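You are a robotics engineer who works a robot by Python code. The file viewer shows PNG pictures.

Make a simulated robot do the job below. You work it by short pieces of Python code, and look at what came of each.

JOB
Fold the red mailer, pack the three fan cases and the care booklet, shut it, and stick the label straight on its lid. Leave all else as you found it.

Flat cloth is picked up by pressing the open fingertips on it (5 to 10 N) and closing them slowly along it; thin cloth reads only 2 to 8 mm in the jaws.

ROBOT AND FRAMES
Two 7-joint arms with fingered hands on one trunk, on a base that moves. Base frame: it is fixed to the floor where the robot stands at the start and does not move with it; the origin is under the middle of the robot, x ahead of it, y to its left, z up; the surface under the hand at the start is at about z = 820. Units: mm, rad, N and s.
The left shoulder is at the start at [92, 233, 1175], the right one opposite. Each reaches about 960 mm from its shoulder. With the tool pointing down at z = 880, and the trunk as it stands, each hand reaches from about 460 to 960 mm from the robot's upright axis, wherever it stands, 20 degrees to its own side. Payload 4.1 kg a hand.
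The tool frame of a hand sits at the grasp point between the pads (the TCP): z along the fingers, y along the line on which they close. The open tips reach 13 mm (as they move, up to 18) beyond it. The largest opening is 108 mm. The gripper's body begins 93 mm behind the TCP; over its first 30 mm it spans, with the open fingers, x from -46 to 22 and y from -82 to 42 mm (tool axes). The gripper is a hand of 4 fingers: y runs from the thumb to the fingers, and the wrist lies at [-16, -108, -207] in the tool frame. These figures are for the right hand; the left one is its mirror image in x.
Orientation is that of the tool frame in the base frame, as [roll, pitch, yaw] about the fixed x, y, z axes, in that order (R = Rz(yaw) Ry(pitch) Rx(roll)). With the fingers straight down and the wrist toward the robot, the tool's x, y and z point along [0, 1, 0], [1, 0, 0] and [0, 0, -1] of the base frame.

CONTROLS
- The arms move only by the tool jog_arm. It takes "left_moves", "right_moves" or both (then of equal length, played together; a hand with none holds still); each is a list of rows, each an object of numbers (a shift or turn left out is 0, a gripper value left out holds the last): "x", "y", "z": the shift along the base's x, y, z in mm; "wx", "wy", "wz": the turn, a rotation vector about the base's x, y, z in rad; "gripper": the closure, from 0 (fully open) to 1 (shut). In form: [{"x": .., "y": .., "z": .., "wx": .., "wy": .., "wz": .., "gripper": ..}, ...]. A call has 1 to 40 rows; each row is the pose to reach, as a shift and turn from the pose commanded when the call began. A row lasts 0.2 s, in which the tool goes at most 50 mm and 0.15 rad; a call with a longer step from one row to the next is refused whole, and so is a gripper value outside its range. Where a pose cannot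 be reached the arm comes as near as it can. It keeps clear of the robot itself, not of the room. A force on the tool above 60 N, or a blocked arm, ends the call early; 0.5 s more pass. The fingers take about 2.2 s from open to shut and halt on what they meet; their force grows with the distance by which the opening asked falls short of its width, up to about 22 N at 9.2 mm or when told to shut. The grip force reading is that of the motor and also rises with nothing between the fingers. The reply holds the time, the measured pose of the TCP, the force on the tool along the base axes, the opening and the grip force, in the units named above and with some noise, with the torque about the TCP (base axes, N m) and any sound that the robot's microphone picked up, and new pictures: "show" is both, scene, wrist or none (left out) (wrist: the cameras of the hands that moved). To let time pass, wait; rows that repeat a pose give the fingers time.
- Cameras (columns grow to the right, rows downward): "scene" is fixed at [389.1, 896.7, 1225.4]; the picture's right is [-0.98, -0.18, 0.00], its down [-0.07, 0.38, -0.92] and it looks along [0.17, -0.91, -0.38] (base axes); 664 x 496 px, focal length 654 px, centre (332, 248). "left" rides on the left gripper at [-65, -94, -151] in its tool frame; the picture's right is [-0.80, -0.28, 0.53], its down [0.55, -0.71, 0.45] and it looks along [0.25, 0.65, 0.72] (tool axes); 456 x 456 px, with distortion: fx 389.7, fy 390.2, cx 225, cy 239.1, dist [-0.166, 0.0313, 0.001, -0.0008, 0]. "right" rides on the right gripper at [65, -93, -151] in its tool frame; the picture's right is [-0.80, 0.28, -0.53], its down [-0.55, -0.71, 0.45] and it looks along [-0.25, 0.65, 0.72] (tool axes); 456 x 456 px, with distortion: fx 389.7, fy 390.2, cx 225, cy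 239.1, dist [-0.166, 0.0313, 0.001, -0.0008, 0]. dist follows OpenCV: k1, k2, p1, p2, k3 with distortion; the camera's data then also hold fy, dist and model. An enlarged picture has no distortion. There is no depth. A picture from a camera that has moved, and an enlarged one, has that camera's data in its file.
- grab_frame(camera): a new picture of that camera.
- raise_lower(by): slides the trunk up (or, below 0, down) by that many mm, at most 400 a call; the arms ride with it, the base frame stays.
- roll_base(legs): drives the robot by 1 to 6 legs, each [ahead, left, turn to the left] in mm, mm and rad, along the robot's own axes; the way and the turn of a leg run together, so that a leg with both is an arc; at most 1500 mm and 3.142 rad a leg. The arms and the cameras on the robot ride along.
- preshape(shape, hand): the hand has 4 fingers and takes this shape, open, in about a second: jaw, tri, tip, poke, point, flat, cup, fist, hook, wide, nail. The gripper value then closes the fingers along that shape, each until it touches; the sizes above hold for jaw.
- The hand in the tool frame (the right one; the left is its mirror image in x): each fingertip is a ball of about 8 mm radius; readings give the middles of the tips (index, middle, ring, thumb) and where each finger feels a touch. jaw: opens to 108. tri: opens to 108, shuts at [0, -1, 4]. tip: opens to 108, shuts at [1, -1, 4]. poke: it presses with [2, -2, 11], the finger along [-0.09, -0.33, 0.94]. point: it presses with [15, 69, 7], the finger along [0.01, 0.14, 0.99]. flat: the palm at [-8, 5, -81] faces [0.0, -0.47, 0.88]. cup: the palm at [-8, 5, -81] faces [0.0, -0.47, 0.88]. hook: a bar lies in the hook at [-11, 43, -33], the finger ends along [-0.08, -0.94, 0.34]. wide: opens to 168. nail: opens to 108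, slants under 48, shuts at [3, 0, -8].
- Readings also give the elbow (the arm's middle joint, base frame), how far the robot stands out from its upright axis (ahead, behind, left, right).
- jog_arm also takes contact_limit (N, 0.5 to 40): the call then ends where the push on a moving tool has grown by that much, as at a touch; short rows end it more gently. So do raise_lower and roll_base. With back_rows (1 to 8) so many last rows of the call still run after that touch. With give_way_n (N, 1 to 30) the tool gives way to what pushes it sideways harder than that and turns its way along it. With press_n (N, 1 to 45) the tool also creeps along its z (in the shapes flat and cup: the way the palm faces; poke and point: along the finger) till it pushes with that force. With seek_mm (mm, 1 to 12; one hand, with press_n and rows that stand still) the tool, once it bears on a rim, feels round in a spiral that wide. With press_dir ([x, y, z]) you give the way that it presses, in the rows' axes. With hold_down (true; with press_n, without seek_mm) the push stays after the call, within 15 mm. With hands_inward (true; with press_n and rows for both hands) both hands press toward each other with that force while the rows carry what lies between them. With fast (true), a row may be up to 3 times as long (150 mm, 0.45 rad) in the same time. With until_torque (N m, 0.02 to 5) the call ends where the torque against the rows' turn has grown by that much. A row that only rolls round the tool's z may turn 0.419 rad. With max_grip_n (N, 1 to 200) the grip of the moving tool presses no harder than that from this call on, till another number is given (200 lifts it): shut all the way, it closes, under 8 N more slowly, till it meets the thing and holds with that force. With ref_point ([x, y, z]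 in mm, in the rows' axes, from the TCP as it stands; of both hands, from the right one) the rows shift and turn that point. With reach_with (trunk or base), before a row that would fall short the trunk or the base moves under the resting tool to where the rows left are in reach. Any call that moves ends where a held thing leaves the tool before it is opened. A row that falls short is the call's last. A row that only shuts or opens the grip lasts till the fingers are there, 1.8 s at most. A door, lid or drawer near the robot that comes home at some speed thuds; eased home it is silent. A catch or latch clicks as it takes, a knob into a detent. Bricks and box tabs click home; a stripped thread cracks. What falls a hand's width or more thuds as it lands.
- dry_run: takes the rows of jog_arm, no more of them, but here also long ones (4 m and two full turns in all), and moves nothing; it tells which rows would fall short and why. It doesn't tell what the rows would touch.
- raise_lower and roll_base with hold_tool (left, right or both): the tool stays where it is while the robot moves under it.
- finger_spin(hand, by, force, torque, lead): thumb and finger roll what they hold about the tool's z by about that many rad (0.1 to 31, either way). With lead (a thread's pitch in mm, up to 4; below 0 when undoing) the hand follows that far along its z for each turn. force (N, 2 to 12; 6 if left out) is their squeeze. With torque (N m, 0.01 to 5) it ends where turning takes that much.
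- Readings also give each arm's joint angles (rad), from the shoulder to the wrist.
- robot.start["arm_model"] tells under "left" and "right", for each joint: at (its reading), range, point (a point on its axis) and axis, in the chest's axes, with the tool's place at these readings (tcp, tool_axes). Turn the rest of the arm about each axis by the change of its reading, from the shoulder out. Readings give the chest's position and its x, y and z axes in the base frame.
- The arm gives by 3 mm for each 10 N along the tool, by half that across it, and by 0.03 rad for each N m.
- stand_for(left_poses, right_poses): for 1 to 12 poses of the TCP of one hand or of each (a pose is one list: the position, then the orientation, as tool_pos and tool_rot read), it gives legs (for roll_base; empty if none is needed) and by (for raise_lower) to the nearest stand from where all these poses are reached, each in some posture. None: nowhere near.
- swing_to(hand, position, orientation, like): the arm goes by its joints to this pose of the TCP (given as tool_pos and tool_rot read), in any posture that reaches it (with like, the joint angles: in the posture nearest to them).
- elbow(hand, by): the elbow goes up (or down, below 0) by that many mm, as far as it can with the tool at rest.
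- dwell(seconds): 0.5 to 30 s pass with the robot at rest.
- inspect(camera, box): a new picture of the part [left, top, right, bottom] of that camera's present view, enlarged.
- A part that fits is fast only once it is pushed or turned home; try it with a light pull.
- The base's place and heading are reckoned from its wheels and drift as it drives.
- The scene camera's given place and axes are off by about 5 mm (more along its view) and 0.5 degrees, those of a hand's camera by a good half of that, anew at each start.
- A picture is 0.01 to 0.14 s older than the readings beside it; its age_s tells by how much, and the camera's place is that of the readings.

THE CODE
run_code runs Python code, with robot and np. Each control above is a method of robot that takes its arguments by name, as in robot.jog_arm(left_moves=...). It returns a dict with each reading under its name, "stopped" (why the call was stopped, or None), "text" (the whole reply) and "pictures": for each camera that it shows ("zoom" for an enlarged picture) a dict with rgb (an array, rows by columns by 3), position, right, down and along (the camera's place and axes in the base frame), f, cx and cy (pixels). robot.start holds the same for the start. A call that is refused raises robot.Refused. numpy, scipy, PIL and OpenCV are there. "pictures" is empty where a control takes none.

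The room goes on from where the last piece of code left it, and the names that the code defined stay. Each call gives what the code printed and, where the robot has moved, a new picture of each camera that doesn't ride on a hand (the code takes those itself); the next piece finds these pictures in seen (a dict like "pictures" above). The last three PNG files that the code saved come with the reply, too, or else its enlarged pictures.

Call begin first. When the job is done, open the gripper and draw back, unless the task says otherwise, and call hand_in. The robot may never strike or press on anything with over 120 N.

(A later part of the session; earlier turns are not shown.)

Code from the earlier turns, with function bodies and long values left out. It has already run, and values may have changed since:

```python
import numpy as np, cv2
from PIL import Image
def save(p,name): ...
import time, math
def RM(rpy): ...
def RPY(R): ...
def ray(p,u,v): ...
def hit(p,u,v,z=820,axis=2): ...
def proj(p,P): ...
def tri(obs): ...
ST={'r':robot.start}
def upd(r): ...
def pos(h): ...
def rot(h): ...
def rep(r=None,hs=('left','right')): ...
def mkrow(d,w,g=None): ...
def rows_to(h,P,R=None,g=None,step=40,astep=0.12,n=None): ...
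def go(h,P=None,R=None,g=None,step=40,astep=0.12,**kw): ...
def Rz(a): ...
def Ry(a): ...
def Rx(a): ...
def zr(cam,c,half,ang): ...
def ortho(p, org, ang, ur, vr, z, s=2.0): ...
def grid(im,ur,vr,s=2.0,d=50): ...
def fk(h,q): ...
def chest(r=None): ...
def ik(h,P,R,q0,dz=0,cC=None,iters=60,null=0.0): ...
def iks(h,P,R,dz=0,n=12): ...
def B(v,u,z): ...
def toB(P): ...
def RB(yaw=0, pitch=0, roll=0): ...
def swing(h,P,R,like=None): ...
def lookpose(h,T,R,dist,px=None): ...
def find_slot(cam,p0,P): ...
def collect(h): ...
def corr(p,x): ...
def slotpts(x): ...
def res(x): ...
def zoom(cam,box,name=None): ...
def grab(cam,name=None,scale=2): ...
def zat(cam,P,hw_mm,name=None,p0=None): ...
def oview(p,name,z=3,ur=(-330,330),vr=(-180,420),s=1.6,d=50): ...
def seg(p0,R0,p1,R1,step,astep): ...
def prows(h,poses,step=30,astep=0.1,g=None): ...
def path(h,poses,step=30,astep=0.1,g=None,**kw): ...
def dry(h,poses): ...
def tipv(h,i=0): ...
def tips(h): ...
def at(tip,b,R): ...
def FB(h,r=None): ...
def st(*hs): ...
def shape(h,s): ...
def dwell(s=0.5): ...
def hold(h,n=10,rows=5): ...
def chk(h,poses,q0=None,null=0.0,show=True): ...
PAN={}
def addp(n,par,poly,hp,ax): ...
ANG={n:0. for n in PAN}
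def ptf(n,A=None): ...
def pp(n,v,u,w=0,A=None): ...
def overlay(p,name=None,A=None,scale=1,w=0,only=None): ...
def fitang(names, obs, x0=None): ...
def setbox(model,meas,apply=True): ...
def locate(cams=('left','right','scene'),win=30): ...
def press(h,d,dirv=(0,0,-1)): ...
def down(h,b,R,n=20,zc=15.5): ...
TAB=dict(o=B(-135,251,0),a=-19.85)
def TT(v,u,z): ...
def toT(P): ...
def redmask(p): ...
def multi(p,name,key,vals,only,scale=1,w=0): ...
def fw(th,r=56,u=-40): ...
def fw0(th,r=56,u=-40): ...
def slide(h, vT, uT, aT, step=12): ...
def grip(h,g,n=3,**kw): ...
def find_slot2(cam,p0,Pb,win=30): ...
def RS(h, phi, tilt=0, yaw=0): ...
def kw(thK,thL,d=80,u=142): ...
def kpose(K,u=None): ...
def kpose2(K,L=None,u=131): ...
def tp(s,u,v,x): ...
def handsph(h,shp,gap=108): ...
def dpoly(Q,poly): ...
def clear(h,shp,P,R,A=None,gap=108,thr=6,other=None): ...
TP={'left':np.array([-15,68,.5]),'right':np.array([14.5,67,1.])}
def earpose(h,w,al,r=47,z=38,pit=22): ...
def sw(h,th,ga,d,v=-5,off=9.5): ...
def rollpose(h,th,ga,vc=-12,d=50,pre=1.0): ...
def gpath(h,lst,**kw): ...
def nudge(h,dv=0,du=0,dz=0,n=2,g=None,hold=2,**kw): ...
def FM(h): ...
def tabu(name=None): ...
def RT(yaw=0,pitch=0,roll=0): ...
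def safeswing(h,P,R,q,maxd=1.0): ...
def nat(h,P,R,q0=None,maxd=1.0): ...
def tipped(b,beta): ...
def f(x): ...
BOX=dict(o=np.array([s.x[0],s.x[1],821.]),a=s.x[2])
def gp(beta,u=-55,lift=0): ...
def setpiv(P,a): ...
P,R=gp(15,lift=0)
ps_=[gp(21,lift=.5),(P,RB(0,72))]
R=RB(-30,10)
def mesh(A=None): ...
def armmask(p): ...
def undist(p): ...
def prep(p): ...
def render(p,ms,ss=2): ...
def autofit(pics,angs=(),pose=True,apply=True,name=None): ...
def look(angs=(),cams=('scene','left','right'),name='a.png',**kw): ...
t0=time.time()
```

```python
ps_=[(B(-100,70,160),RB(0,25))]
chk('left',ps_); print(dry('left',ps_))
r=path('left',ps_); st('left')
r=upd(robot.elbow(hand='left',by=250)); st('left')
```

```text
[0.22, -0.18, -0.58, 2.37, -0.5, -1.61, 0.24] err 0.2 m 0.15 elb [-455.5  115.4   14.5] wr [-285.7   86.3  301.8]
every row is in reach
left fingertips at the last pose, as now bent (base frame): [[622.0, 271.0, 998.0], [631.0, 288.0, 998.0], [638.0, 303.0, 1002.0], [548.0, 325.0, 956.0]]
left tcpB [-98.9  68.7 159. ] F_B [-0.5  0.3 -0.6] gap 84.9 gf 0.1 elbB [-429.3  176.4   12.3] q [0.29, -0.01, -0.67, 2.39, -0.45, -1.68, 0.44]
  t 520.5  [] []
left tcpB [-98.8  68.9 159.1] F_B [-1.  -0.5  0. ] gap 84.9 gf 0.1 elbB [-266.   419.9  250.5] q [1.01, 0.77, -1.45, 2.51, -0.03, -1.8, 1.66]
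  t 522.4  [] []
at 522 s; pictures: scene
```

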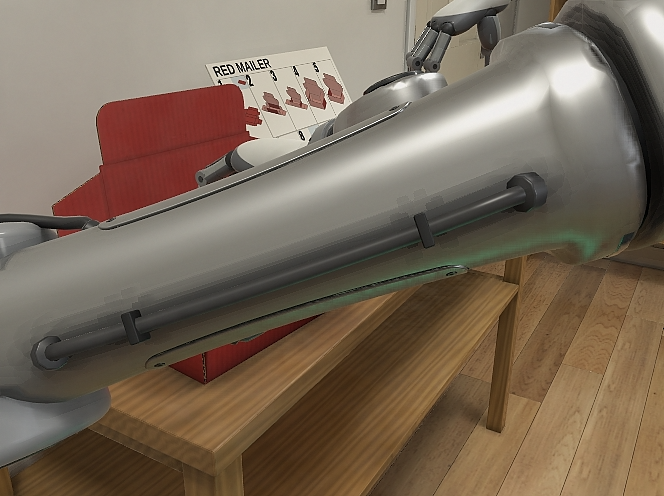

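```python
def curshape(h):
    s=ST['r'][h+'_shape']; return s if s in('jaw','point','poke','tip','wide') else 'jaw'
def mv(h,poses,step=30,astep=0.1,thr=3,g=None,force=False,**kw):
    o='right' if h=='left' else 'left'; pp_,RR=pos(h),rot(h); bad=[]
    for P,R in poses:
        for p_,R_ in seg(pp_,RR,np.array(P,float),R,15,0.08):
            c=clear(h,curshape(h),p_,R_,None,ST['r'][h+'_finger_gap'],thr,other=(o,curshape(o),pos(o),rot(o),ST['r'][o+'_finger_gap']))
            if c: bad.append((toB(p_).round(0).tolist(),c))
        pp_,RR=np.array(P,float),R
    t=dry(h,poses)
    if (bad and not force) or 'every row is in reach' not in t: raise RuntimeError(f'{bad[:6]} {t}')
    r=path(h,poses,step,astep,g,**kw)
    if 'out of reach' in r['text'] or (r['stopped'] and 'contact_limit' not in kw): st(h); raise RuntimeError('move fell short')
    return r
r=grip('left',0.55); R=RB(0,0)
r=mv('left',[(B(-73,35,130),R),(B(-73,35,42),R)],step=20); st('left')
r=grip('left',1.0,3,max_grip_n=8); st('left')
slide('left',98,-215,-13); st('left')
r=grip('left',0.55); r=go('left',pos('left')+[0,0,100],step=25)
R=RB(-50,-5); r=mv('left',[(B(-60,130,200),R)]); st('left')
look(('F','K','lid')); print('box in table frame',toT(BOX['o']),BOX['a']-TAB['a'])
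```

```text
left tcpB [-72.4  35.2  42.7] F_B [-0.2 -0.4  0.7] gap 48.0 gf 0.0 elbB [-254.4  383.8  227. ] q [0.99, 0.65, -1.36, 2.2, 0.42, -1.6, 1.6]
  t 527.4  [] []
left tcpB [-72.4  35.1  42.7] F_B [0.1 1.5 0.3] gap 0.1 gf 7.9 elbB [-252.3  383.9  226.1] q [0.99, 0.65, -1.36, 2.2, 0.42, -1.6, 1.6]
  t 530.1  [] ['left_touch: [[-7.7, -2.5, 4.9], [10.1, -3.1, 5.2], [27.2, -3.1, 1.5], [0.4, -5.1, 3.6]]']
[-0.26, 0.43, -0.1] None
left tcpB [-71.7  35.   42.4] F_B [-0.1 -0.2 -0.3] gap 0.1 gf 7.9 elbB [-271.8  377.1  223.7] q [0.96, 0.7, -1.39, 2.3, 0.38, -1.57, 1.54]
  t 531.8  [] ['left_touch: [[-10.3, -2.5, 6.0], [10.0, -2.6, 4.9], [26.3, -4.2, 0.8], [-0.9, -5.6, 3.1]]']
left tcpB [-60.5 132.2 198.4] F_B [0.4 0.7 0.3] gap 48.5 gf 0.0 elbB [-329.1  474.6  385.3] q [1.19, 1.14, -1.03, 2.27, 1.44, -1.09, 0.31]
  t 538.0  [] []
fit dv,du [1.8 5.1] rot 2.75 {'F': 88.6, 'K': 84.6, 'lid': 1.4} rms 0.137
box in table frame [ 100.9 -210.4    0. ] -10.245815086955833
at 538 s; pictures: scene, a.png
```

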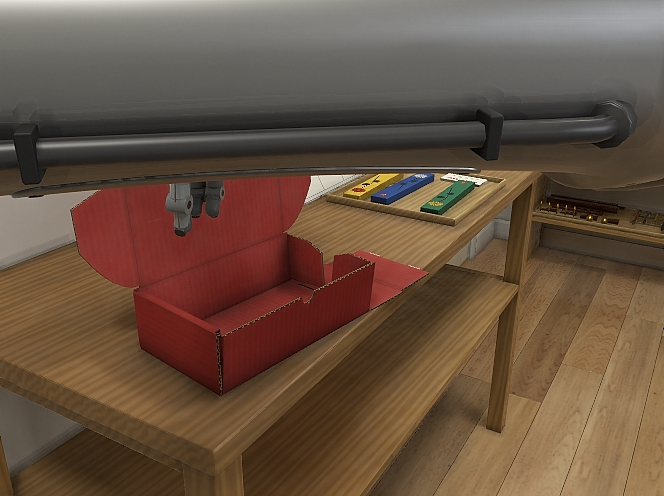

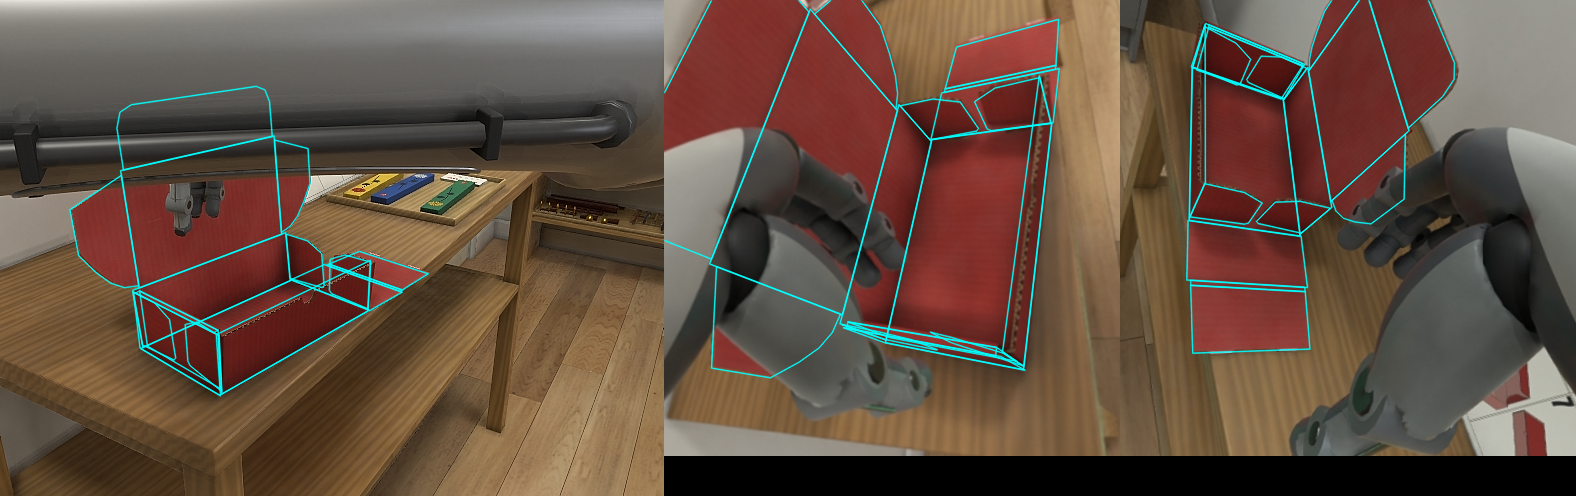

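```python
R=RB(-2.8,0)
r=mv('left',[(B(-75,35,130),R),(B(-74,35,42),R)],step=25); st('left')
r=grip('left',1.0,3,max_grip_n=8)
slide('left',85,-210,-11); 
r=grip('left',0.55); r=go('left',pos('left')+[0,0,100],step=25)
R=RB(-62,0); r=mv('left',[(B(-25,60,150),R)]); r=grip('left',0.22)
look(('K','lid')); print('box in table frame',toT(BOX['o']),BOX['a']-TAB['a'])
print(clear('left','jaw',B(-8,34,14),R,gap=86,thr=15))
zat('left',B(-40,-125,40),60,'b.png'); overlay(grab('left'),'c.png',None,2);
```

```text
left tcpB [-74.8  34.5  42.7] F_B [-0.4  0.8  0.1] gap 48.5 gf 0.0 elbB [-252.3  387.5  227.6] q [0.97, 0.7, -1.4, 2.31, 0.39, -1.57, 1.55]
  t 541.6  [] []
[-0.16, 0.1, -0.28] None
fit dv,du [2.3 5.8] rot 2.95 {'K': 85.1, 'lid': 0.6} rms 0.134
box in table frame [  88.3 -204.8    0. ] -8.053775837113676
base:m2=-1 base:i2=-0 base:t2=0 TABLE:m2=2
at 555 s; pictures: scene, a.png, b.png, c.png
```

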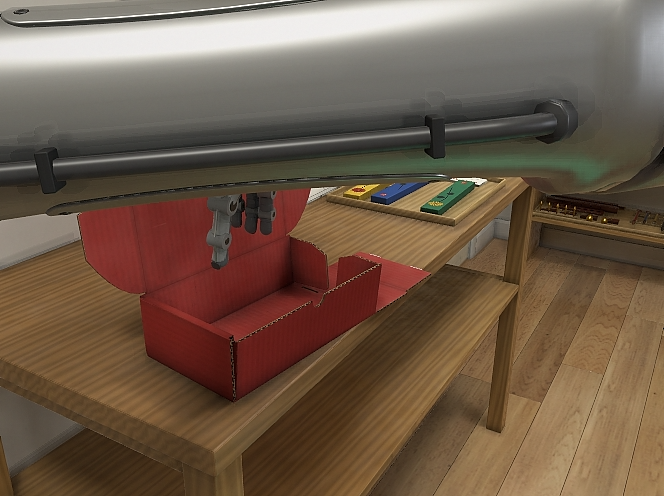

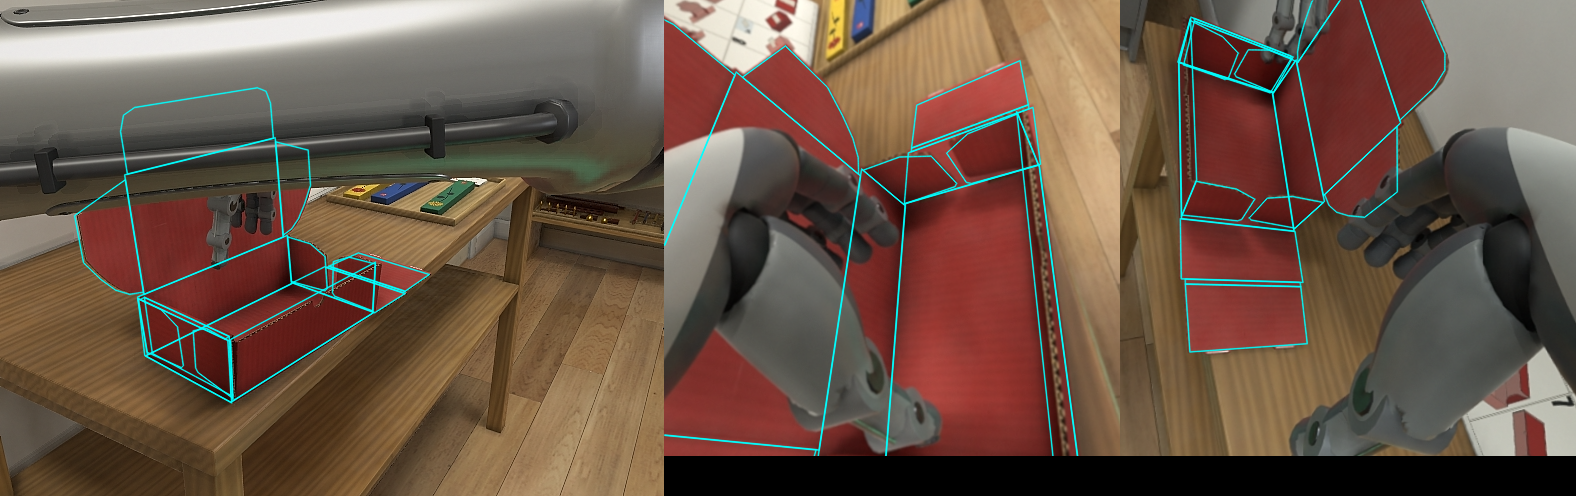

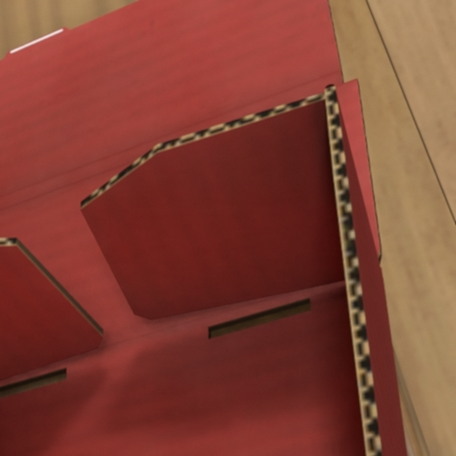

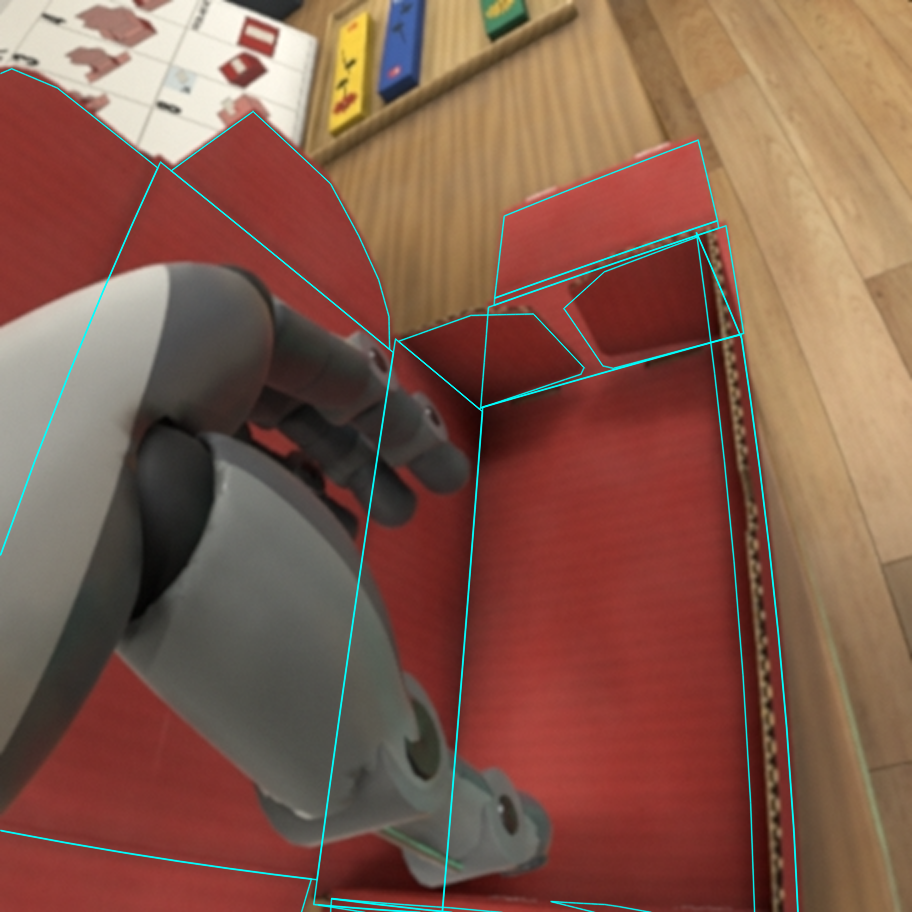

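```python
ANG['F']=86
R=RB(-62,0); r=mv('left',[(B(-8,34,60),R)]); down('left',(-8,34),R,24); st('left')
r=shape('right','point'); TR=TP['right']
def rp(th,v,yaw,d=60,pit=45): return at(TR,sw('right',th,min(12,th*.6),d,v),RB(yaw,pit))
seq=[(at(TR,(-100,-290,60),RB(42,45)),0),(at(TR,(-95,-290,-22),RB(42,45)),0),(at(TR,(-65,-270,-22),RB(42,45)),0),(rp(0,-65,42),0),(rp(8,-64,42),8),(rp(16,-58,45),16),(rp(25,-48,52),25),(rp(40,-35,62),40),(rp(60,-20,68,56),60),(rp(90,-10,68,52),90)]
for (P,R_),th in seq:
    g_=min(12,th*.6)/2; print(th,toT(P+R_@TR),clear('right','point',P,R_,{'oR':th,'sR':g_,'iR':g_},other=('left','jaw',pos('left'),rot('left'),86)))
q=chk('right',[s_[0] for s_ in seq],[-0.1,0.7,0.2,2.1,1.7,-0.9,-1.0])
print(ST['r']['right_joint angles'])
```

```text
touch at 14.9 mean force [0.95, 3.28, 20.52] tips [[9.0, -17.0, 9.0], [25.0, -6.0, 10.0], [41.0, 0.0, 14.0], [-25.0, 78.0, 10.0]]
left tcpB [-6.7 31.7 13.5] F_B [-1.6  3.4 20.6] gap 84.0 gf 0.3 elbB [-233.9  424.1  260.9] q [1.0, 0.81, -1.3, 2.02, 0.99, -0.82, 0.27]
  t 561.7  [] ['left_touch: [-, [9.7, 47.2, 11.9], -, [1.8, -57.8, 11.0]]']
0 [ -51.3 -477.9   60. ] 
0 [ -46.4 -478.6  -22. ] 
0 [ -13.9 -463.   -22. ] iR:i2=2 iR:i1=2 TABLE:i2=6
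0 [ -13.6 -461.3   -8. ] iR:i2=-5 iR:i1=-0 TABLE:i2=6
8 [ -12.6 -461.2   16.9] iR:i2=-6 iR:i1=-2
16 [  -6.  -457.3   41.3] iR:i2=-7 iR:i1=-7
25 [   5.2 -449.7   64.3] iR:i2=-4 iR:i1=-4
40 [  20.9 -431.2   94.7] iR:i2=-1 iR:i1=1
60 [  41.3 -394.2  121.2] iR:i2=-1 iR:i1=6
90 [  60.7 -328.5  134.1] iR:i2=-0
  [-0.58, 0.49, 0.27, 2.34, 1.65, -0.69, -1.01] err 0.1 m 0.18 elb [-624.8 -492.9   87.4] wr [-280.8 -494.1   83.2]
  [-0.53, 0.42, 0.22, 2.11, 1.79, -0.73, -1.3] err 0.3 m 0.4 elb [-612.5 -469.1   66.8] wr [-275.8 -494.1    1.3]
  [-0.46, 0.43, 0.15, 2.1, 1.7, -0.68, -1.22] err 0.0 m 0.42 elb [-585.4 -469.3   55.7] wr [-245.8 -474.1    1.2]
  [-0.46, 0.44, 0.15, 2.14, 1.66, -0.66, -1.17] err 0.0 m 0.37 elb [-587.  -474.2   59. ] wr [-245.8 -472.4   15.2]
  [-0.47, 0.47, 0.15, 2.21, 1.6, -0.64, -1.06] err 0.0 m 0.31 elb [-587.7 -483.8   64.9] wr [-244.8 -472.2   40. ]
  [-0.44, 0.52, 0.16, 2.23, 1.6, -0.67, -0.99] err 0.0 m 0.28 elb [-571.1 -500.2   69.2] wr [-227.9 -476.5   64.5]
  [-0.35, 0.6, 0.18, 2.2, 1.71, -0.76, -0.99] err 0.0 m 0.31 elb [-532.3 -524.    75.2] wr [-190.6 -486.5   87.5]
  [-0.21, 0.68, 0.17, 2.14, 1.83, -0.89, -0.99] err 0.1 m 0.38 elb [-472.5 -544.2   83.7] wr [-135.1 -487.2  117.9]
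  [-0.07, 0.71, 0.09, 2.12, 1.82, -0.92, -0.92] err 0.1 m 0.39 elb [-420.4 -544.8   86.8] wr [ -93.  -456.9  144.4]
  [0.02, 0.68, -0.08, 2.2, 1.6, -0.8, -0.73] err 0.2 m 0.32 elb [-388.2 -527.3   78.4] wr [ -83.1 -389.1  157.3]
[1.129, 1.911, -0.993, 2.452, 1.915, -0.768, -0.052]
at 563 s; pictures: scene
```

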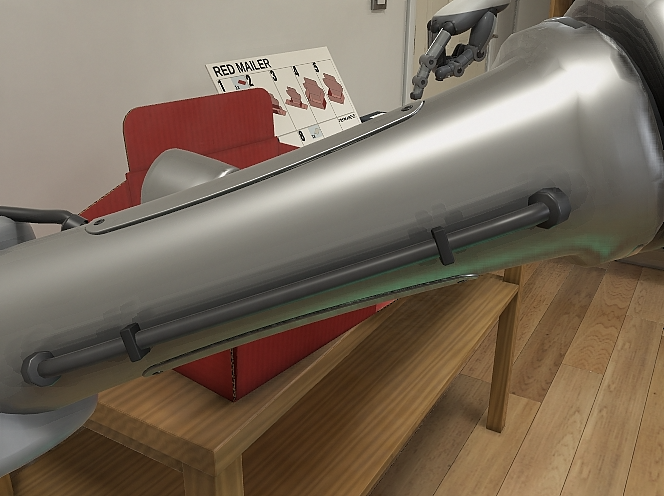

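```python
r=mv('right',[at(TR,(-60,-330,200),RB(60,15))]); st('right')
r=upd(robot.elbow(hand='right',by=-280)); st('right')
r=mv('right',[at(TR,(-80,-310,130),RB(55,35)),seq[0][0]]); st('right')
r=mv('right',[seq[1][0]],step=20); st('right')
r=path('right',[at(TR,(-66,-270,-24),RB(42,45))],step=8,contact_limit=3); st('right'); print(tips('right')[0],toT(pos('right')+rot('right')@tipv('right')))
overlay(grab('right'),'a.png',None,2);
```

```text
right tcpB [ -77.4 -392.8  183.7] F_B [ 0.2  0.5 -0.2] gap 103.9 gf 0.1 elbB [-424.1 -646.4  524.4] q [1.08, 2.05, -1.33, 2.32, 2.56, -0.44, -1.04]
  t 564.6  [] ['left_touch: [[-13.2, 54.2, 12.3], [9.1, 51.2, 12.1], -, [2.2, -55.7, 11.0]]']
right tcpB [ -77.8 -393.1  183.9] F_B [ 1.   0.5 -0.2] gap 103.9 gf 0.0 elbB [-461.5 -664.7  405.4] q [2.4, 2.25, -2.52, 2.34, 2.02, -0.7, -0.65]
  t 567.0  ['right hand out of reach, approached as far as the arm can: row 1'] ['left_touch: [-, [9.6, 51.1, 13.3], -, [2.3, -55.8, 10.9]]']
Traceback (most recent call last):
  File "code80", line 4, in <module>
    r=mv('right',[at(TR,(-80,-310,130),RB(55,35)),seq[0][0]]); st('right')
  File "code77", line 12, in mv
    if (bad and not force) or 'every row is in reach' not in t: raise RuntimeError(f'{bad[:6]} {t}')
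                                                                ^^^^^^^^^^^^^^^^^^^^^^^^^^^^^^^^^^^^
RuntimeError: [] right hand would fall short: row 1, 2 (row 1: joint 3, 5 at its end (1 is at the shoulder); short by 40.0 mm and 0.157 rad; another posture of the arm reaches the last pose; with reach_with the robot looks for a place from which the rows are in reach)
right fingertips at the last pose, as now bent (base frame): [[374.0, 9.0, 882.0], [287.0, -39.0, 873.0], [284.0, -56.0, 876.0], [332.0, -5.0, 879.0]]
at 567 s; pictures: scene
```

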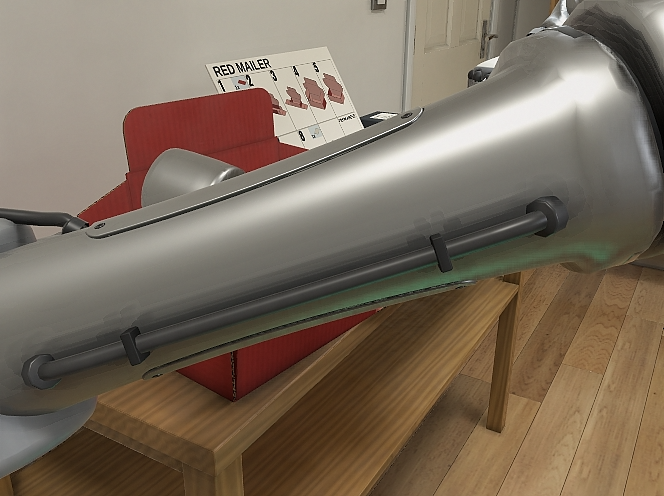

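```python
def simswing(h,q1,show=True):
    q0=np.array(ST['r'][h+'_joint angles']); c,C=chest(); o='right' if h=='left' else 'left'; bad=[]
    for k in np.linspace(0,1,13):
        p,R,pts,axs=fk(h,q0+(np.array(q1)-q0)*k); P=c+C@p; R=C@R
        cl=clear(h,curshape(h),P,R,None,ST['r'][h+'_finger_gap'],35,other=(o,curshape(o),pos(o),rot(o),ST['r'][o+'_finger_gap']))
        if show: print(' ',round(k,2),toT(P),'elb',toT(c+C@pts[3]),'wr',toT(c+C@pts[5]),cl)
        if cl: bad.append(cl)
    return bad
P,R=at(TR,(-80,-330,200),RB(60,20))
q,e,m,pts=ik('right',P,R,[0.0,1.1,0.1,2.3,1.8,-1.1,-0.6]); print(q,e,m); simswing('right',q)
```

```text
[-0.4  1.2  0.6  2.4  1.9 -1.  -0.5] 0.019795290100537054 0.14628696698923127
  0.0 [ -46.9 -582.1  186.5] elb [-461.3 -799.4  410.2] wr [-132.1 -716.7  358. ] 
  0.08 [ -45.  -606.2  202.6] elb [-452.9 -798.3  452.3] wr [-124.5 -717.5  392.6] 
  0.17 [ -37.8 -610.7  213.6] elb [-431.1 -796.   484.2] wr [-107.1 -703.7  416.9] 
  0.25 [ -27.5 -598.5  216.4] elb [-400.3 -793.9  502. ] wr [ -84.6 -680.   428.2] 
  0.33 [ -17.7 -573.9  211. ] elb [-366.1 -793.   504. ] wr [ -62.5 -651.5  427.2] 
  0.42 [ -11.5 -542.1  200.3] elb [-334.4 -793.9  490. ] wr [ -45.  -623.5  417.2] 
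  0.5 [  -9.9 -509.   188.5] elb [-310.7 -796.5  462. ] wr [ -34.4 -601.1  402.3] 
  0.58 [ -12.1 -480.8  179.3] elb [-299.5 -800.3  423.5] wr [ -31.4 -588.7  386.2] 
  0.67 [ -16.1 -463.7  174.7] elb [-304.1 -804.2  379. ] wr [ -35.8 -589.6  371.1] 
  0.75 [ -20.8 -462.9  174.1] elb [-326.  -806.7  333.8] wr [ -48.3 -605.5  357.7] 
  0.83 [ -27.5 -481.9  175.4] elb [-365.  -806.2  293.6] wr [ -71.  -636.   346.1] 
  0.92 [ -40.2 -521.5  176.6] elb [-419.1 -800.8  263.6] wr [-106.8 -677.8  337.6] 
  1.0 [ -64.7 -579.1  178. ] elb [-484.7 -788.8  248.5] wr [-158.3 -724.9  335.5]
at 567 s; pictures: none, as the robot has not moved
```

```python
r=safeswing('right',P,R,q,maxd=3.3); st('right')
r=mv('right',[at(TR,(-80,-310,120),RB(55,35)),seq[0][0]]); st('right')
r=mv('right',[seq[1][0]],step=20); st('right')
r=path('right',[at(TR,(-66,-270,-24),RB(42,45))],step=8,contact_limit=3); st('right'); print(tips('right')[0],toT(pos('right')+rot('right')@tipv('right')))
overlay(grab('right'),'a.png',None,2);
```

```text
right tcpB [ -98.8 -390.8  177.5] F_B [-0.2  0.6 -0.5] gap 103.9 gf 0.1 elbB [-485.7 -656.4  246.2] q [-0.4, 1.16, 0.57, 2.38, 1.85, -1.04, -0.48]
  t 573.4  [] ['left_touch: [[-12.7, 52.7, 11.7], [9.9, 49.9, 12.3], -, [2.9, -54.8, 10.9]]']
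right tcpB [-125.9 -333.    14.6] F_B [-0.3 -0.1 -0.2] gap 103.9 gf 0.1 elbB [-624.7 -496.9   93.7] q [-0.59, 0.5, 0.26, 2.35, 1.65, -0.67, -1.01]
  t 575.4  [] ['left_touch: [[-12.7, 52.3, 12.2], [9.4, 49.7, 11.9], -, [1.7, -55.2, 12.4]]']
right tcpB [-119.3 -333.6  -68.9] F_B [0.8 0.9 0.1] gap 103.9 gf 0.1 elbB [-610.5 -467.5   67.1] q [-0.53, 0.42, 0.22, 2.11, 1.79, -0.74, -1.3]
  t 577.0  [] ['left_touch: [[-12.5, 52.2, 11.7], [9.2, 49.7, 11.8], -, [1.8, -55.2, 11.6]]']
right tcpB [ -94.5 -311.9  -71.8] F_B [-0.2  0.4 -0.1] gap 103.9 gf 0.0 elbB [-591.3 -463.5   52.4] q [-0.47, 0.41, 0.16, 2.11, 1.7, -0.69, -1.23]
  t 579.0  [] ['left_touch: [[-13.2, 52.1, 12.5], [9.1, 49.6, 11.6], -, [1.8, -54.9, 12.2]]']
[ -68.7 -269.2  -24.1] [ -17.4 -461.7  -24.1]
at 579 s; pictures: scene, a.png
```

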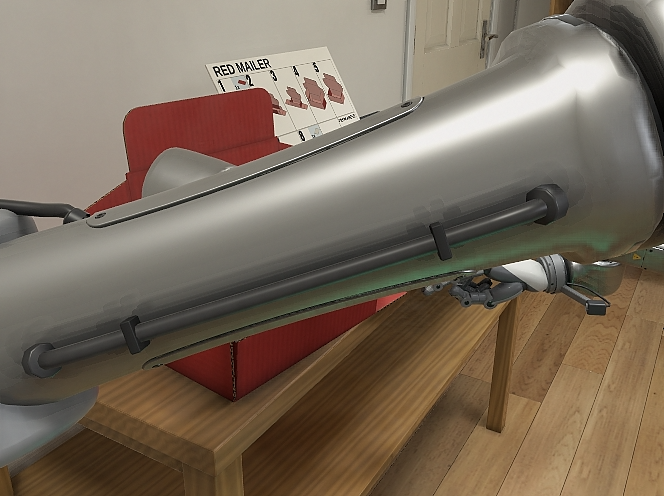

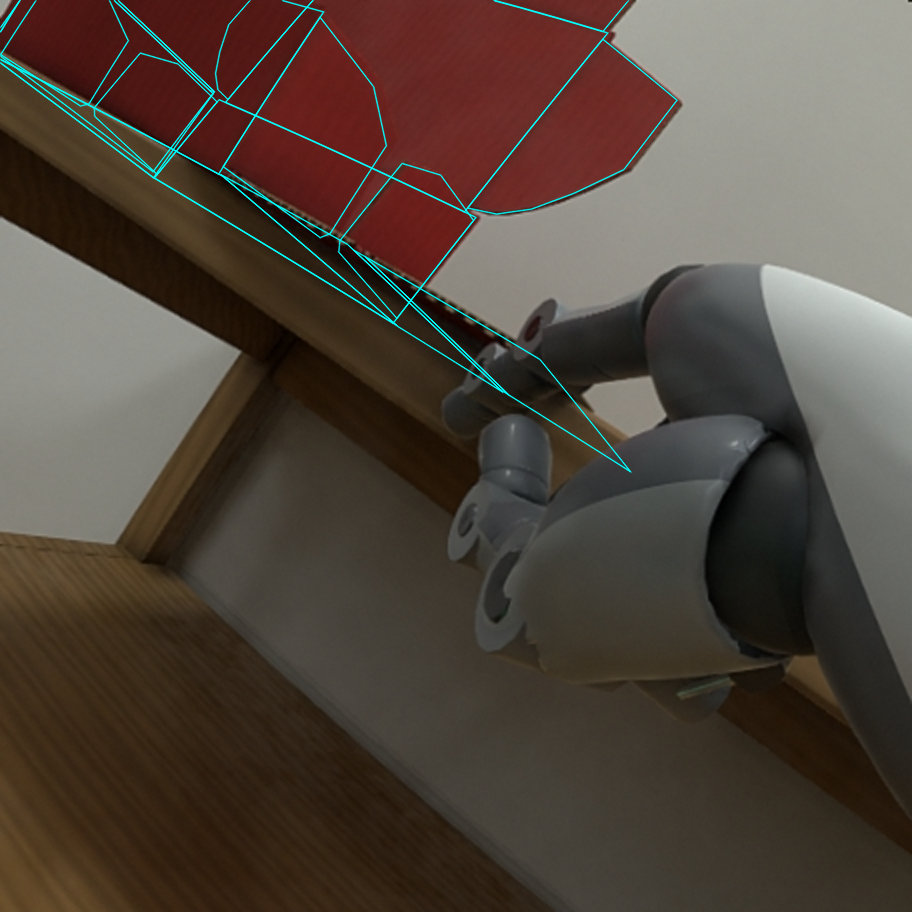

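```python
r=path('right',[at(TR,(-63,-267,-22),RB(42,45))],step=3,contact_limit=3); print(toT(pos('right')+rot('right')@tipv('right')))
r=path('right',[rp(0,-63,42,58),rp(6,-62,42,58),rp(12,-57,44,58),rp(18,-50,48,59),rp(25,-44,52)],step=7); st('right'); print(tips('right')[0])
overlay(grab('left'),'a.png',{'oR':25,'sR':6,'iR':6},2);overlay(grab('right'),'b.png',{'oR':25,'sR':6,'iR':6},2);
```

```text
[ -12.2 -460.8  -19.3]
right tcpB [ -62.9 -301.8   15.7] F_B [-1.1 -0.8 -1.1] gap 0.1 gf 0.0 elbB [-527.8 -522.4   72.9] q [-0.34, 0.59, 0.18, 2.2, 1.69, -0.78, -0.98]
  t 583.1  [] ['left_touch: [[-13.1, 52.0, 11.7], [8.7, 50.2, 12.6], -, [2.6, -55.0, 12.2]]', 'right_touch: [[18.4, 72.7, -17.9], -, -, -]']
[ -44.4 -254.5   63.5]
at 583 s; pictures: scene, a.png, b.png
```

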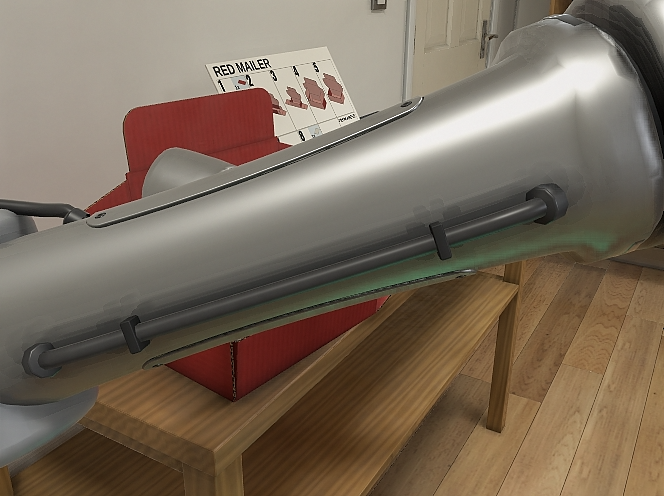

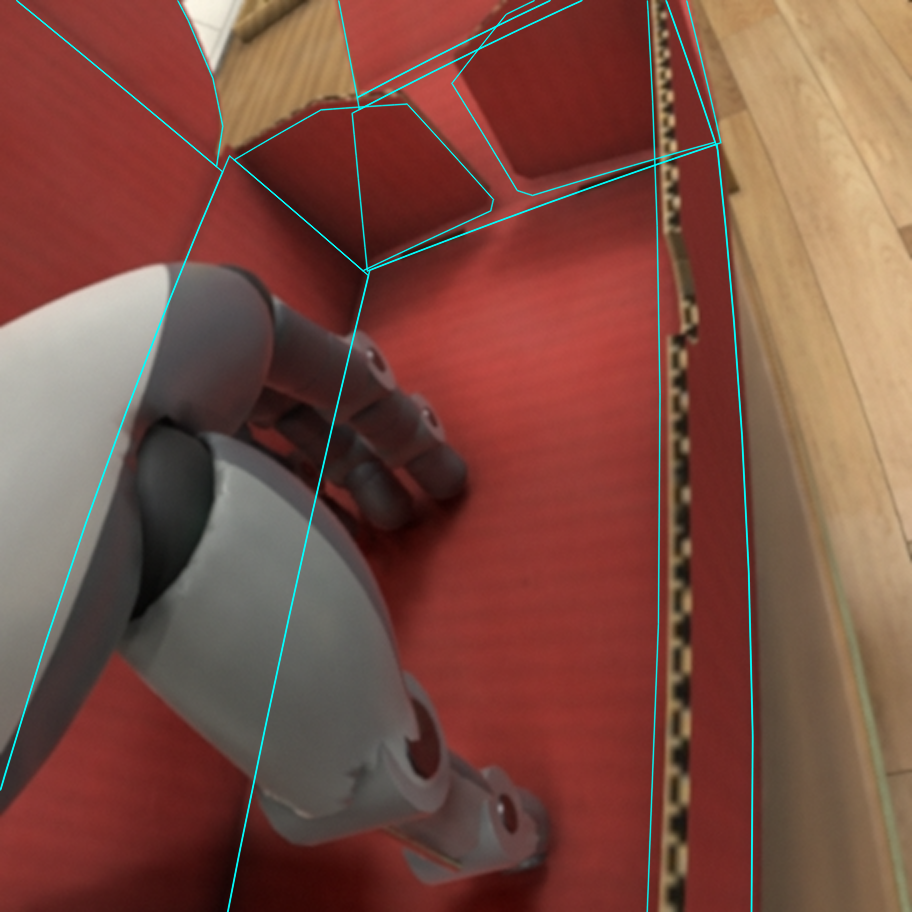

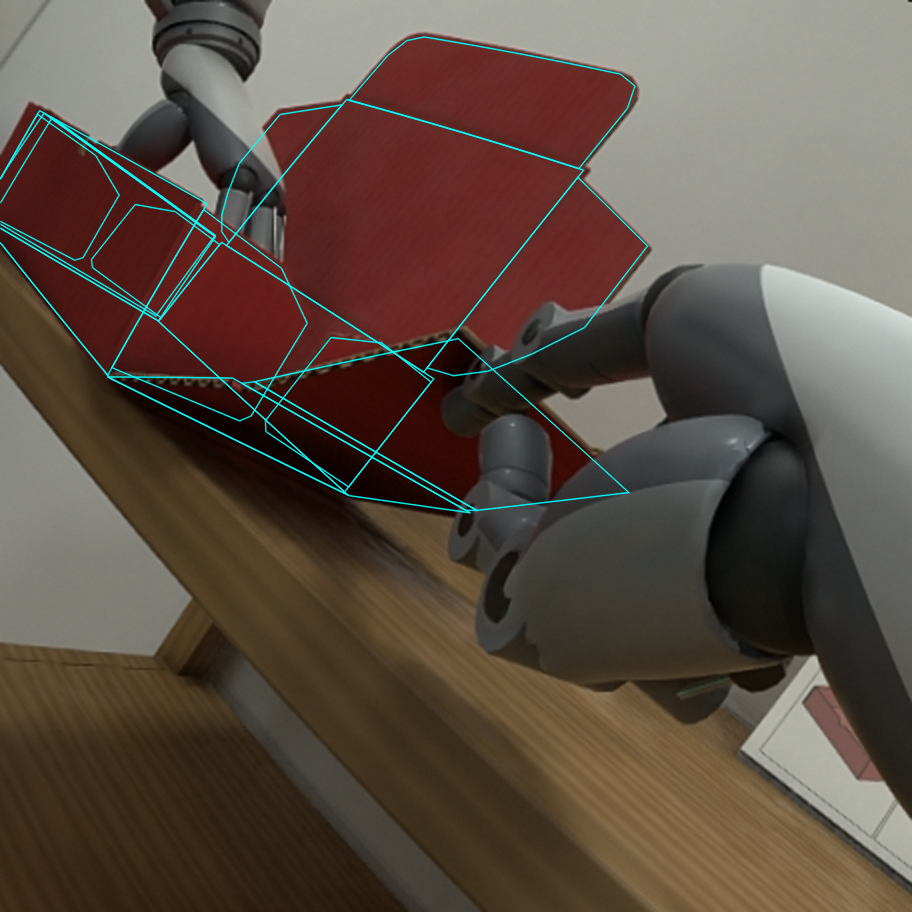

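```python
ANG['F']=84
r=path('right',[rp(33,-38,58),rp(42,-30,63),rp(52,-22,68,58),rp(62,-16,68,56),rp(72,-12,68,54),rp(82,-10,68,52)]+[at(TR,sw('right',90,g_,52,-10),RB(68,45)) for g_ in (14,25,35)],step=10); st('right')
overlay(grab('left'),'a.png',{'oR':90,'sR':17,'iR':17},2)
r=path('right',[at(TR,sw('right',t,g_,52,-10),RB(68,45)) for t,g_ in ((90,15),(75,8),(60,4),(48,0))]+[at(TR,(-10,-265,125),RB(75,45))],step=15); st('right')
ANG.update(oR=56,sR=2,iR=2)
r=shape('right','jaw'); r=grip('right',0.41); print(r['right_finger_gap'],r['right_fingertips'])
def armlow(h,q):
    c,C=chest(); _,_,pts,axs=fk(h,q); pts=c+pts@C.T; a6=C@axs[5]
    S=np.vstack([np.linspace(pts[3],pts[5]+a6*67,8),[pts[5]+a6*60,pts[5]]]); rs=np.r_[np.linspace(75,48,8),55,58]
    Q=np.array([toT(s) for s in S]); e=np.maximum(np.maximum(np.array([0,-1260,-35])-Q,Q-np.array([530,0,0])),0); d=np.linalg.norm(e,axis=1)-rs
    e2=np.maximum(np.maximum(np.array([20,-985,0])-Q,Q-np.array([300,-700,35])),0); d2=np.linalg.norm(e2,axis=1)-rs
    return round(d.min()),round(d2.min())
q=np.array(ST['r']['right_joint angles'])
for th,ga in [(52,0),(70,10),(90,14),(90,60),(90,90),(90,135),(90,180)]:
    P,R_,g,gap,pit,T2=rollpose('right',th,ga); q=chk('right',[(P,R_)],q)
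    print(th,ga,armlow('right',q),clear('right','jaw',P,R_,{'oR':th,'sR':ga/2,'iR':ga/2},gap,thr=3,other=('left','jaw',pos('left'),rot('left'),86)))
```

```text
right tcpB [ -13.8 -154.4   84. ] F_B [-1.2 -1.3 -0.7] gap 0.1 gf 0.0 elbB [-384.7 -506.4   62. ] q [0.03, 0.62, -0.11, 2.21, 1.52, -0.82, -0.7]
  t 588.3  [] ['left_touch: [[-13.3, 53.5, 12.6], [8.8, 49.8, 11.8], -, [2.4, -54.9, 12.2]]', 'right_touch: [[19.4, 73.8, 4.7], -, -, -]']
right tcpB [  -7.8 -316.9   78.7] F_B [-0.4  0.6 -0.6] gap 0.1 gf 0.0 elbB [-392.2 -559.2  107.5] q [-0.0, 0.77, 0.22, 1.89, 2.07, -1.19, -1.1]
  t 591.7  [] ['left_touch: [[-12.9, 52.6, 12.2], [9.2, 49.8, 12.1], -, [2.6, -56.2, 11.1]]']
62.4 [[9.4, 40.3, 4.0], [-10.0, 39.6, 3.5], [-27.6, 39.7, 1.4], [-4.7, -39.0, 3.4]]
  [0.16, 0.68, 0.08, 1.72, 2.18, -1.37, -1.23] err 0.2 m 0.63 elb [-335.  -520.    88.7] wr [   4.  -472.8  110.6]
52 0 (-1, -25) iR:i2=-6 iR:i1=-6 iR:m1=-6
  [0.19, 0.67, 0.04, 1.84, 2.13, -1.27, -1.13] err 0.0 m 0.68 elb [-324.9 -513.    87.6] wr [   4.1 -430.2  138.9]
70 10 (28, 23) iR:m2=-0 iR:i2=-0 iR:r2=2
  [0.23, 0.63, -0.04, 1.9, 2.04, -1.18, -1.06] err 0.0 m 0.61 elb [-312.6 -496.4   81.2] wr [   4.1 -381.7  147.5]
90 14 (36, 63) iR:m2=-1 iR:i2=-0 iR:r2=3
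  [0.28, 0.64, -0.17, 1.96, 1.88, -1.1, -0.96] err 0.1 m 0.55 elb [-295.4 -492.4   87.2] wr [   4.1 -340.1  159.8]
90 60 (47, 84) iR:m2=-1 iR:i2=-0 iR:r2=3
  [0.33, 0.68, -0.28, 2.0, 1.73, -1.08, -0.84] err 0.0 m 0.52 elb [-279.1 -497.9  100.5] wr [   4.1 -317.2  174.2]
90 90 (64, 97) oR:t2=3 iR:m2=-1 iR:i2=-0 iR:r2=2
  [0.52, 0.78, -0.55, 2.08, 1.4, -1.17, -0.49] err 0.0 m 0.44 elb [-222.3 -504.4  150.4] wr [   4.2 -257.4  228. ]
90 135 (123, 132) oR:t2=2 iR:m2=-0 iR:i2=-0 iR:r2=2
  [0.62, 0.78, -0.69, 2.08, 1.27, -1.32, -0.35] err 0.2 m 0.44 elb [-193.9 -493.2  170.7] wr [   4.1 -221.5  242.6]
90 180 (138, 143) eFR:i2=3 eKR:r2=2 oR:t2=1 iR:m2=-0 iR:i2=-0 iR:r2=0
at 594 s; pictures: scene, a.png
```

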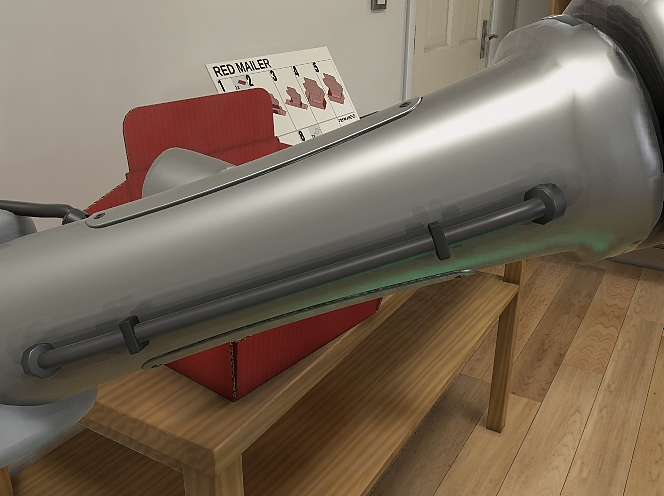

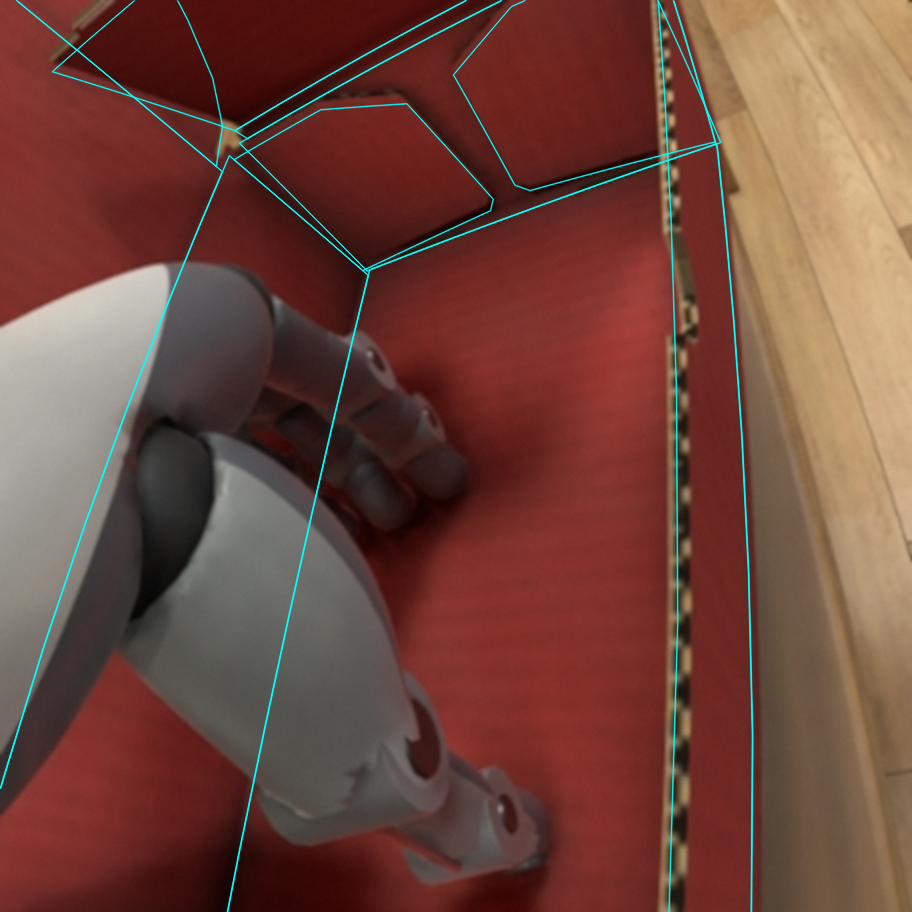

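```python
def rollpose(h,th,ga,vc=-12,d=52,pre=0.5):
    s=1 if h=='left' else -1
    F=sw(h,th,ga,d,0)*[1,s,1]; F2=np.array([F[1],F[2]])
    if ga<=90:
        pit=34.5; dist=80.; T2=F2+dist*np.array([np.cos(np.radians(pit)),-np.sin(np.radians(pit))])
    else:
        T2=np.array([138-pre,np.interp(ga,[90,120,150,180],[44,38,30,26])]); dv=F2-T2; dist=np.linalg.norm(dv); pit=np.degrees(np.arctan2(dv[1],-dv[0]))
    R=RB(-90*s,pit); mid=(F2+T2)/2
    P=B(vc,s*mid[0],mid[1])-R@np.array([0,0,3.3]); gap=dist-16
    return P,R,float(np.clip(1-gap/108,0,1)),gap,pit,T2
q=np.array(ST['r']['right_joint angles'])
L1=[(48,0,66),(56,2,64),(64,6,60),(72,10,55),(82,13,52),(90,14,52),(90,30,52),(90,45,52),(90,60,52),(90,70,52),(90,80,52),(90,90,52)]
ok=True
for th,ga,d in L1+[(90,120,53),(90,150,55)]:
    P,R_,g,gap,pit,T2=rollpose('right',th,ga,d=d); q=chk('right',[(P,R_)],q,show=False); al=armlow('right',q); ok&=min(al)>15
    print(th,ga,T2,round(gap),al,clear('right','jaw',P,R_,{'oR':th,'sR':ga/2,'iR':ga/2},gap,thr=3,other=('left','jaw',pos('left'),rot('left'),86)))
assert ok
P,R_,*_=rollpose('right',48,0,d=66)
r=mv('right',[(P+Rz(BOX['a'])@[0,-25,10],R_)],step=20); st('right'); print(armlow('right',ST['r']['right_joint angles']))
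r=path('right',[rollpose('right',th,ga,d=d)[:2] for th,ga,d in L1],step=9); st('right'); print(tips('right'))
overlay(grab('left'),'a.png',{'oR':90,'sR':45,'iR':45},2);
```

```text
48 0 [299.   58.2] 64 (86, 52) iR:m2=-6 iR:i2=-5 iR:r2=-4
56 2 [280.9  71.6] 64 (98, 65) iR:m2=-5 iR:i2=-5 iR:r2=-4
64 6 [258.6  81.2] 64 (104, 79) iR:m2=-3 iR:i2=-3 iR:r2=-3
72 10 [235.7  85.4] 64 (106, 85) iR:m1=-1 iR:m2=-1 iR:r2=-1
82 13 [209.8  87.9] 64 (107, 93) iR:m2=-0 iR:i2=-0 iR:r2=2
90 14 [190.4  88.7] 64 (108, 100) iR:m2=-1 iR:i2=-0 iR:r2=2
90 30 [175.2  85.6] 64 (104, 103) iR:m2=-1 iR:i2=-0 iR:r2=3
90 45 [162.2  79. ] 64 (98, 104) iR:m2=-1 iR:i2=-0 iR:r2=3
90 60 [151.2  69.4] 64 (90, 103) iR:m2=-1 iR:i2=-0 iR:r2=3
90 70 [145.5  61.7] 64 (83, 102) iR:m2=-1 iR:i2=-0 iR:r2=3
90 80 [141.1  53. ] 64 (75, 101) iR:m2=-1 iR:i2=-0 iR:r2=3
90 90 [138.3  43.8] 64 (67, 100) oR:t2=2 iR:m2=-1 iR:i2=-0 iR:r2=2
90 120 [137.5  38. ] 52 (103, 122) oR:t2=1 iR:m2=-0 iR:i2=-0 iR:r2=2
90 150 [137.5  30. ] 34 (123, 136) oR:t2=1 iR:m2=-0 iR:i2=-0 iR:r2=1
right tcpB [ -12.9 -293.9   93.3] F_B [-0.1 -0.2  0. ] gap 62.4 gf 0.0 elbB [-325.5 -573.   141.4] q [0.18, 0.88, 0.07, 1.87, 2.06, -1.37, -1.04]
  t 595.7  [] ['left_touch: [[-13.1, 53.0, 11.7], [9.0, 50.1, 12.1], -, [2.0, -55.8, 10.9]]']
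(98, 65)
right tcpB [ -11.3 -104.7   69.6] F_B [ 0.9 -3.8  3.4] gap 65.6 gf 0.0 elbB [-277.3 -490.8   93.6] q [0.33, 0.66, -0.27, 2.02, 1.68, -1.11, -0.8]
  t 602.3  [] ['left_touch: [[-12.8, 52.0, 12.6], [9.0, 50.2, 12.3], -, [2.1, -55.1, 10.8]]', 'right_touch: [-, [-9.9, 40.5, 12.6], -, [-4.3, -36.2, 5.8]]']
[[ -20.7  -69.1   89. ]
 [  -1.1  -68.7   89.2]
 [  16.3  -71.    90.7]
 [  -7.4 -137.1   43.3]]
at 602 s; pictures: scene, a.png
```

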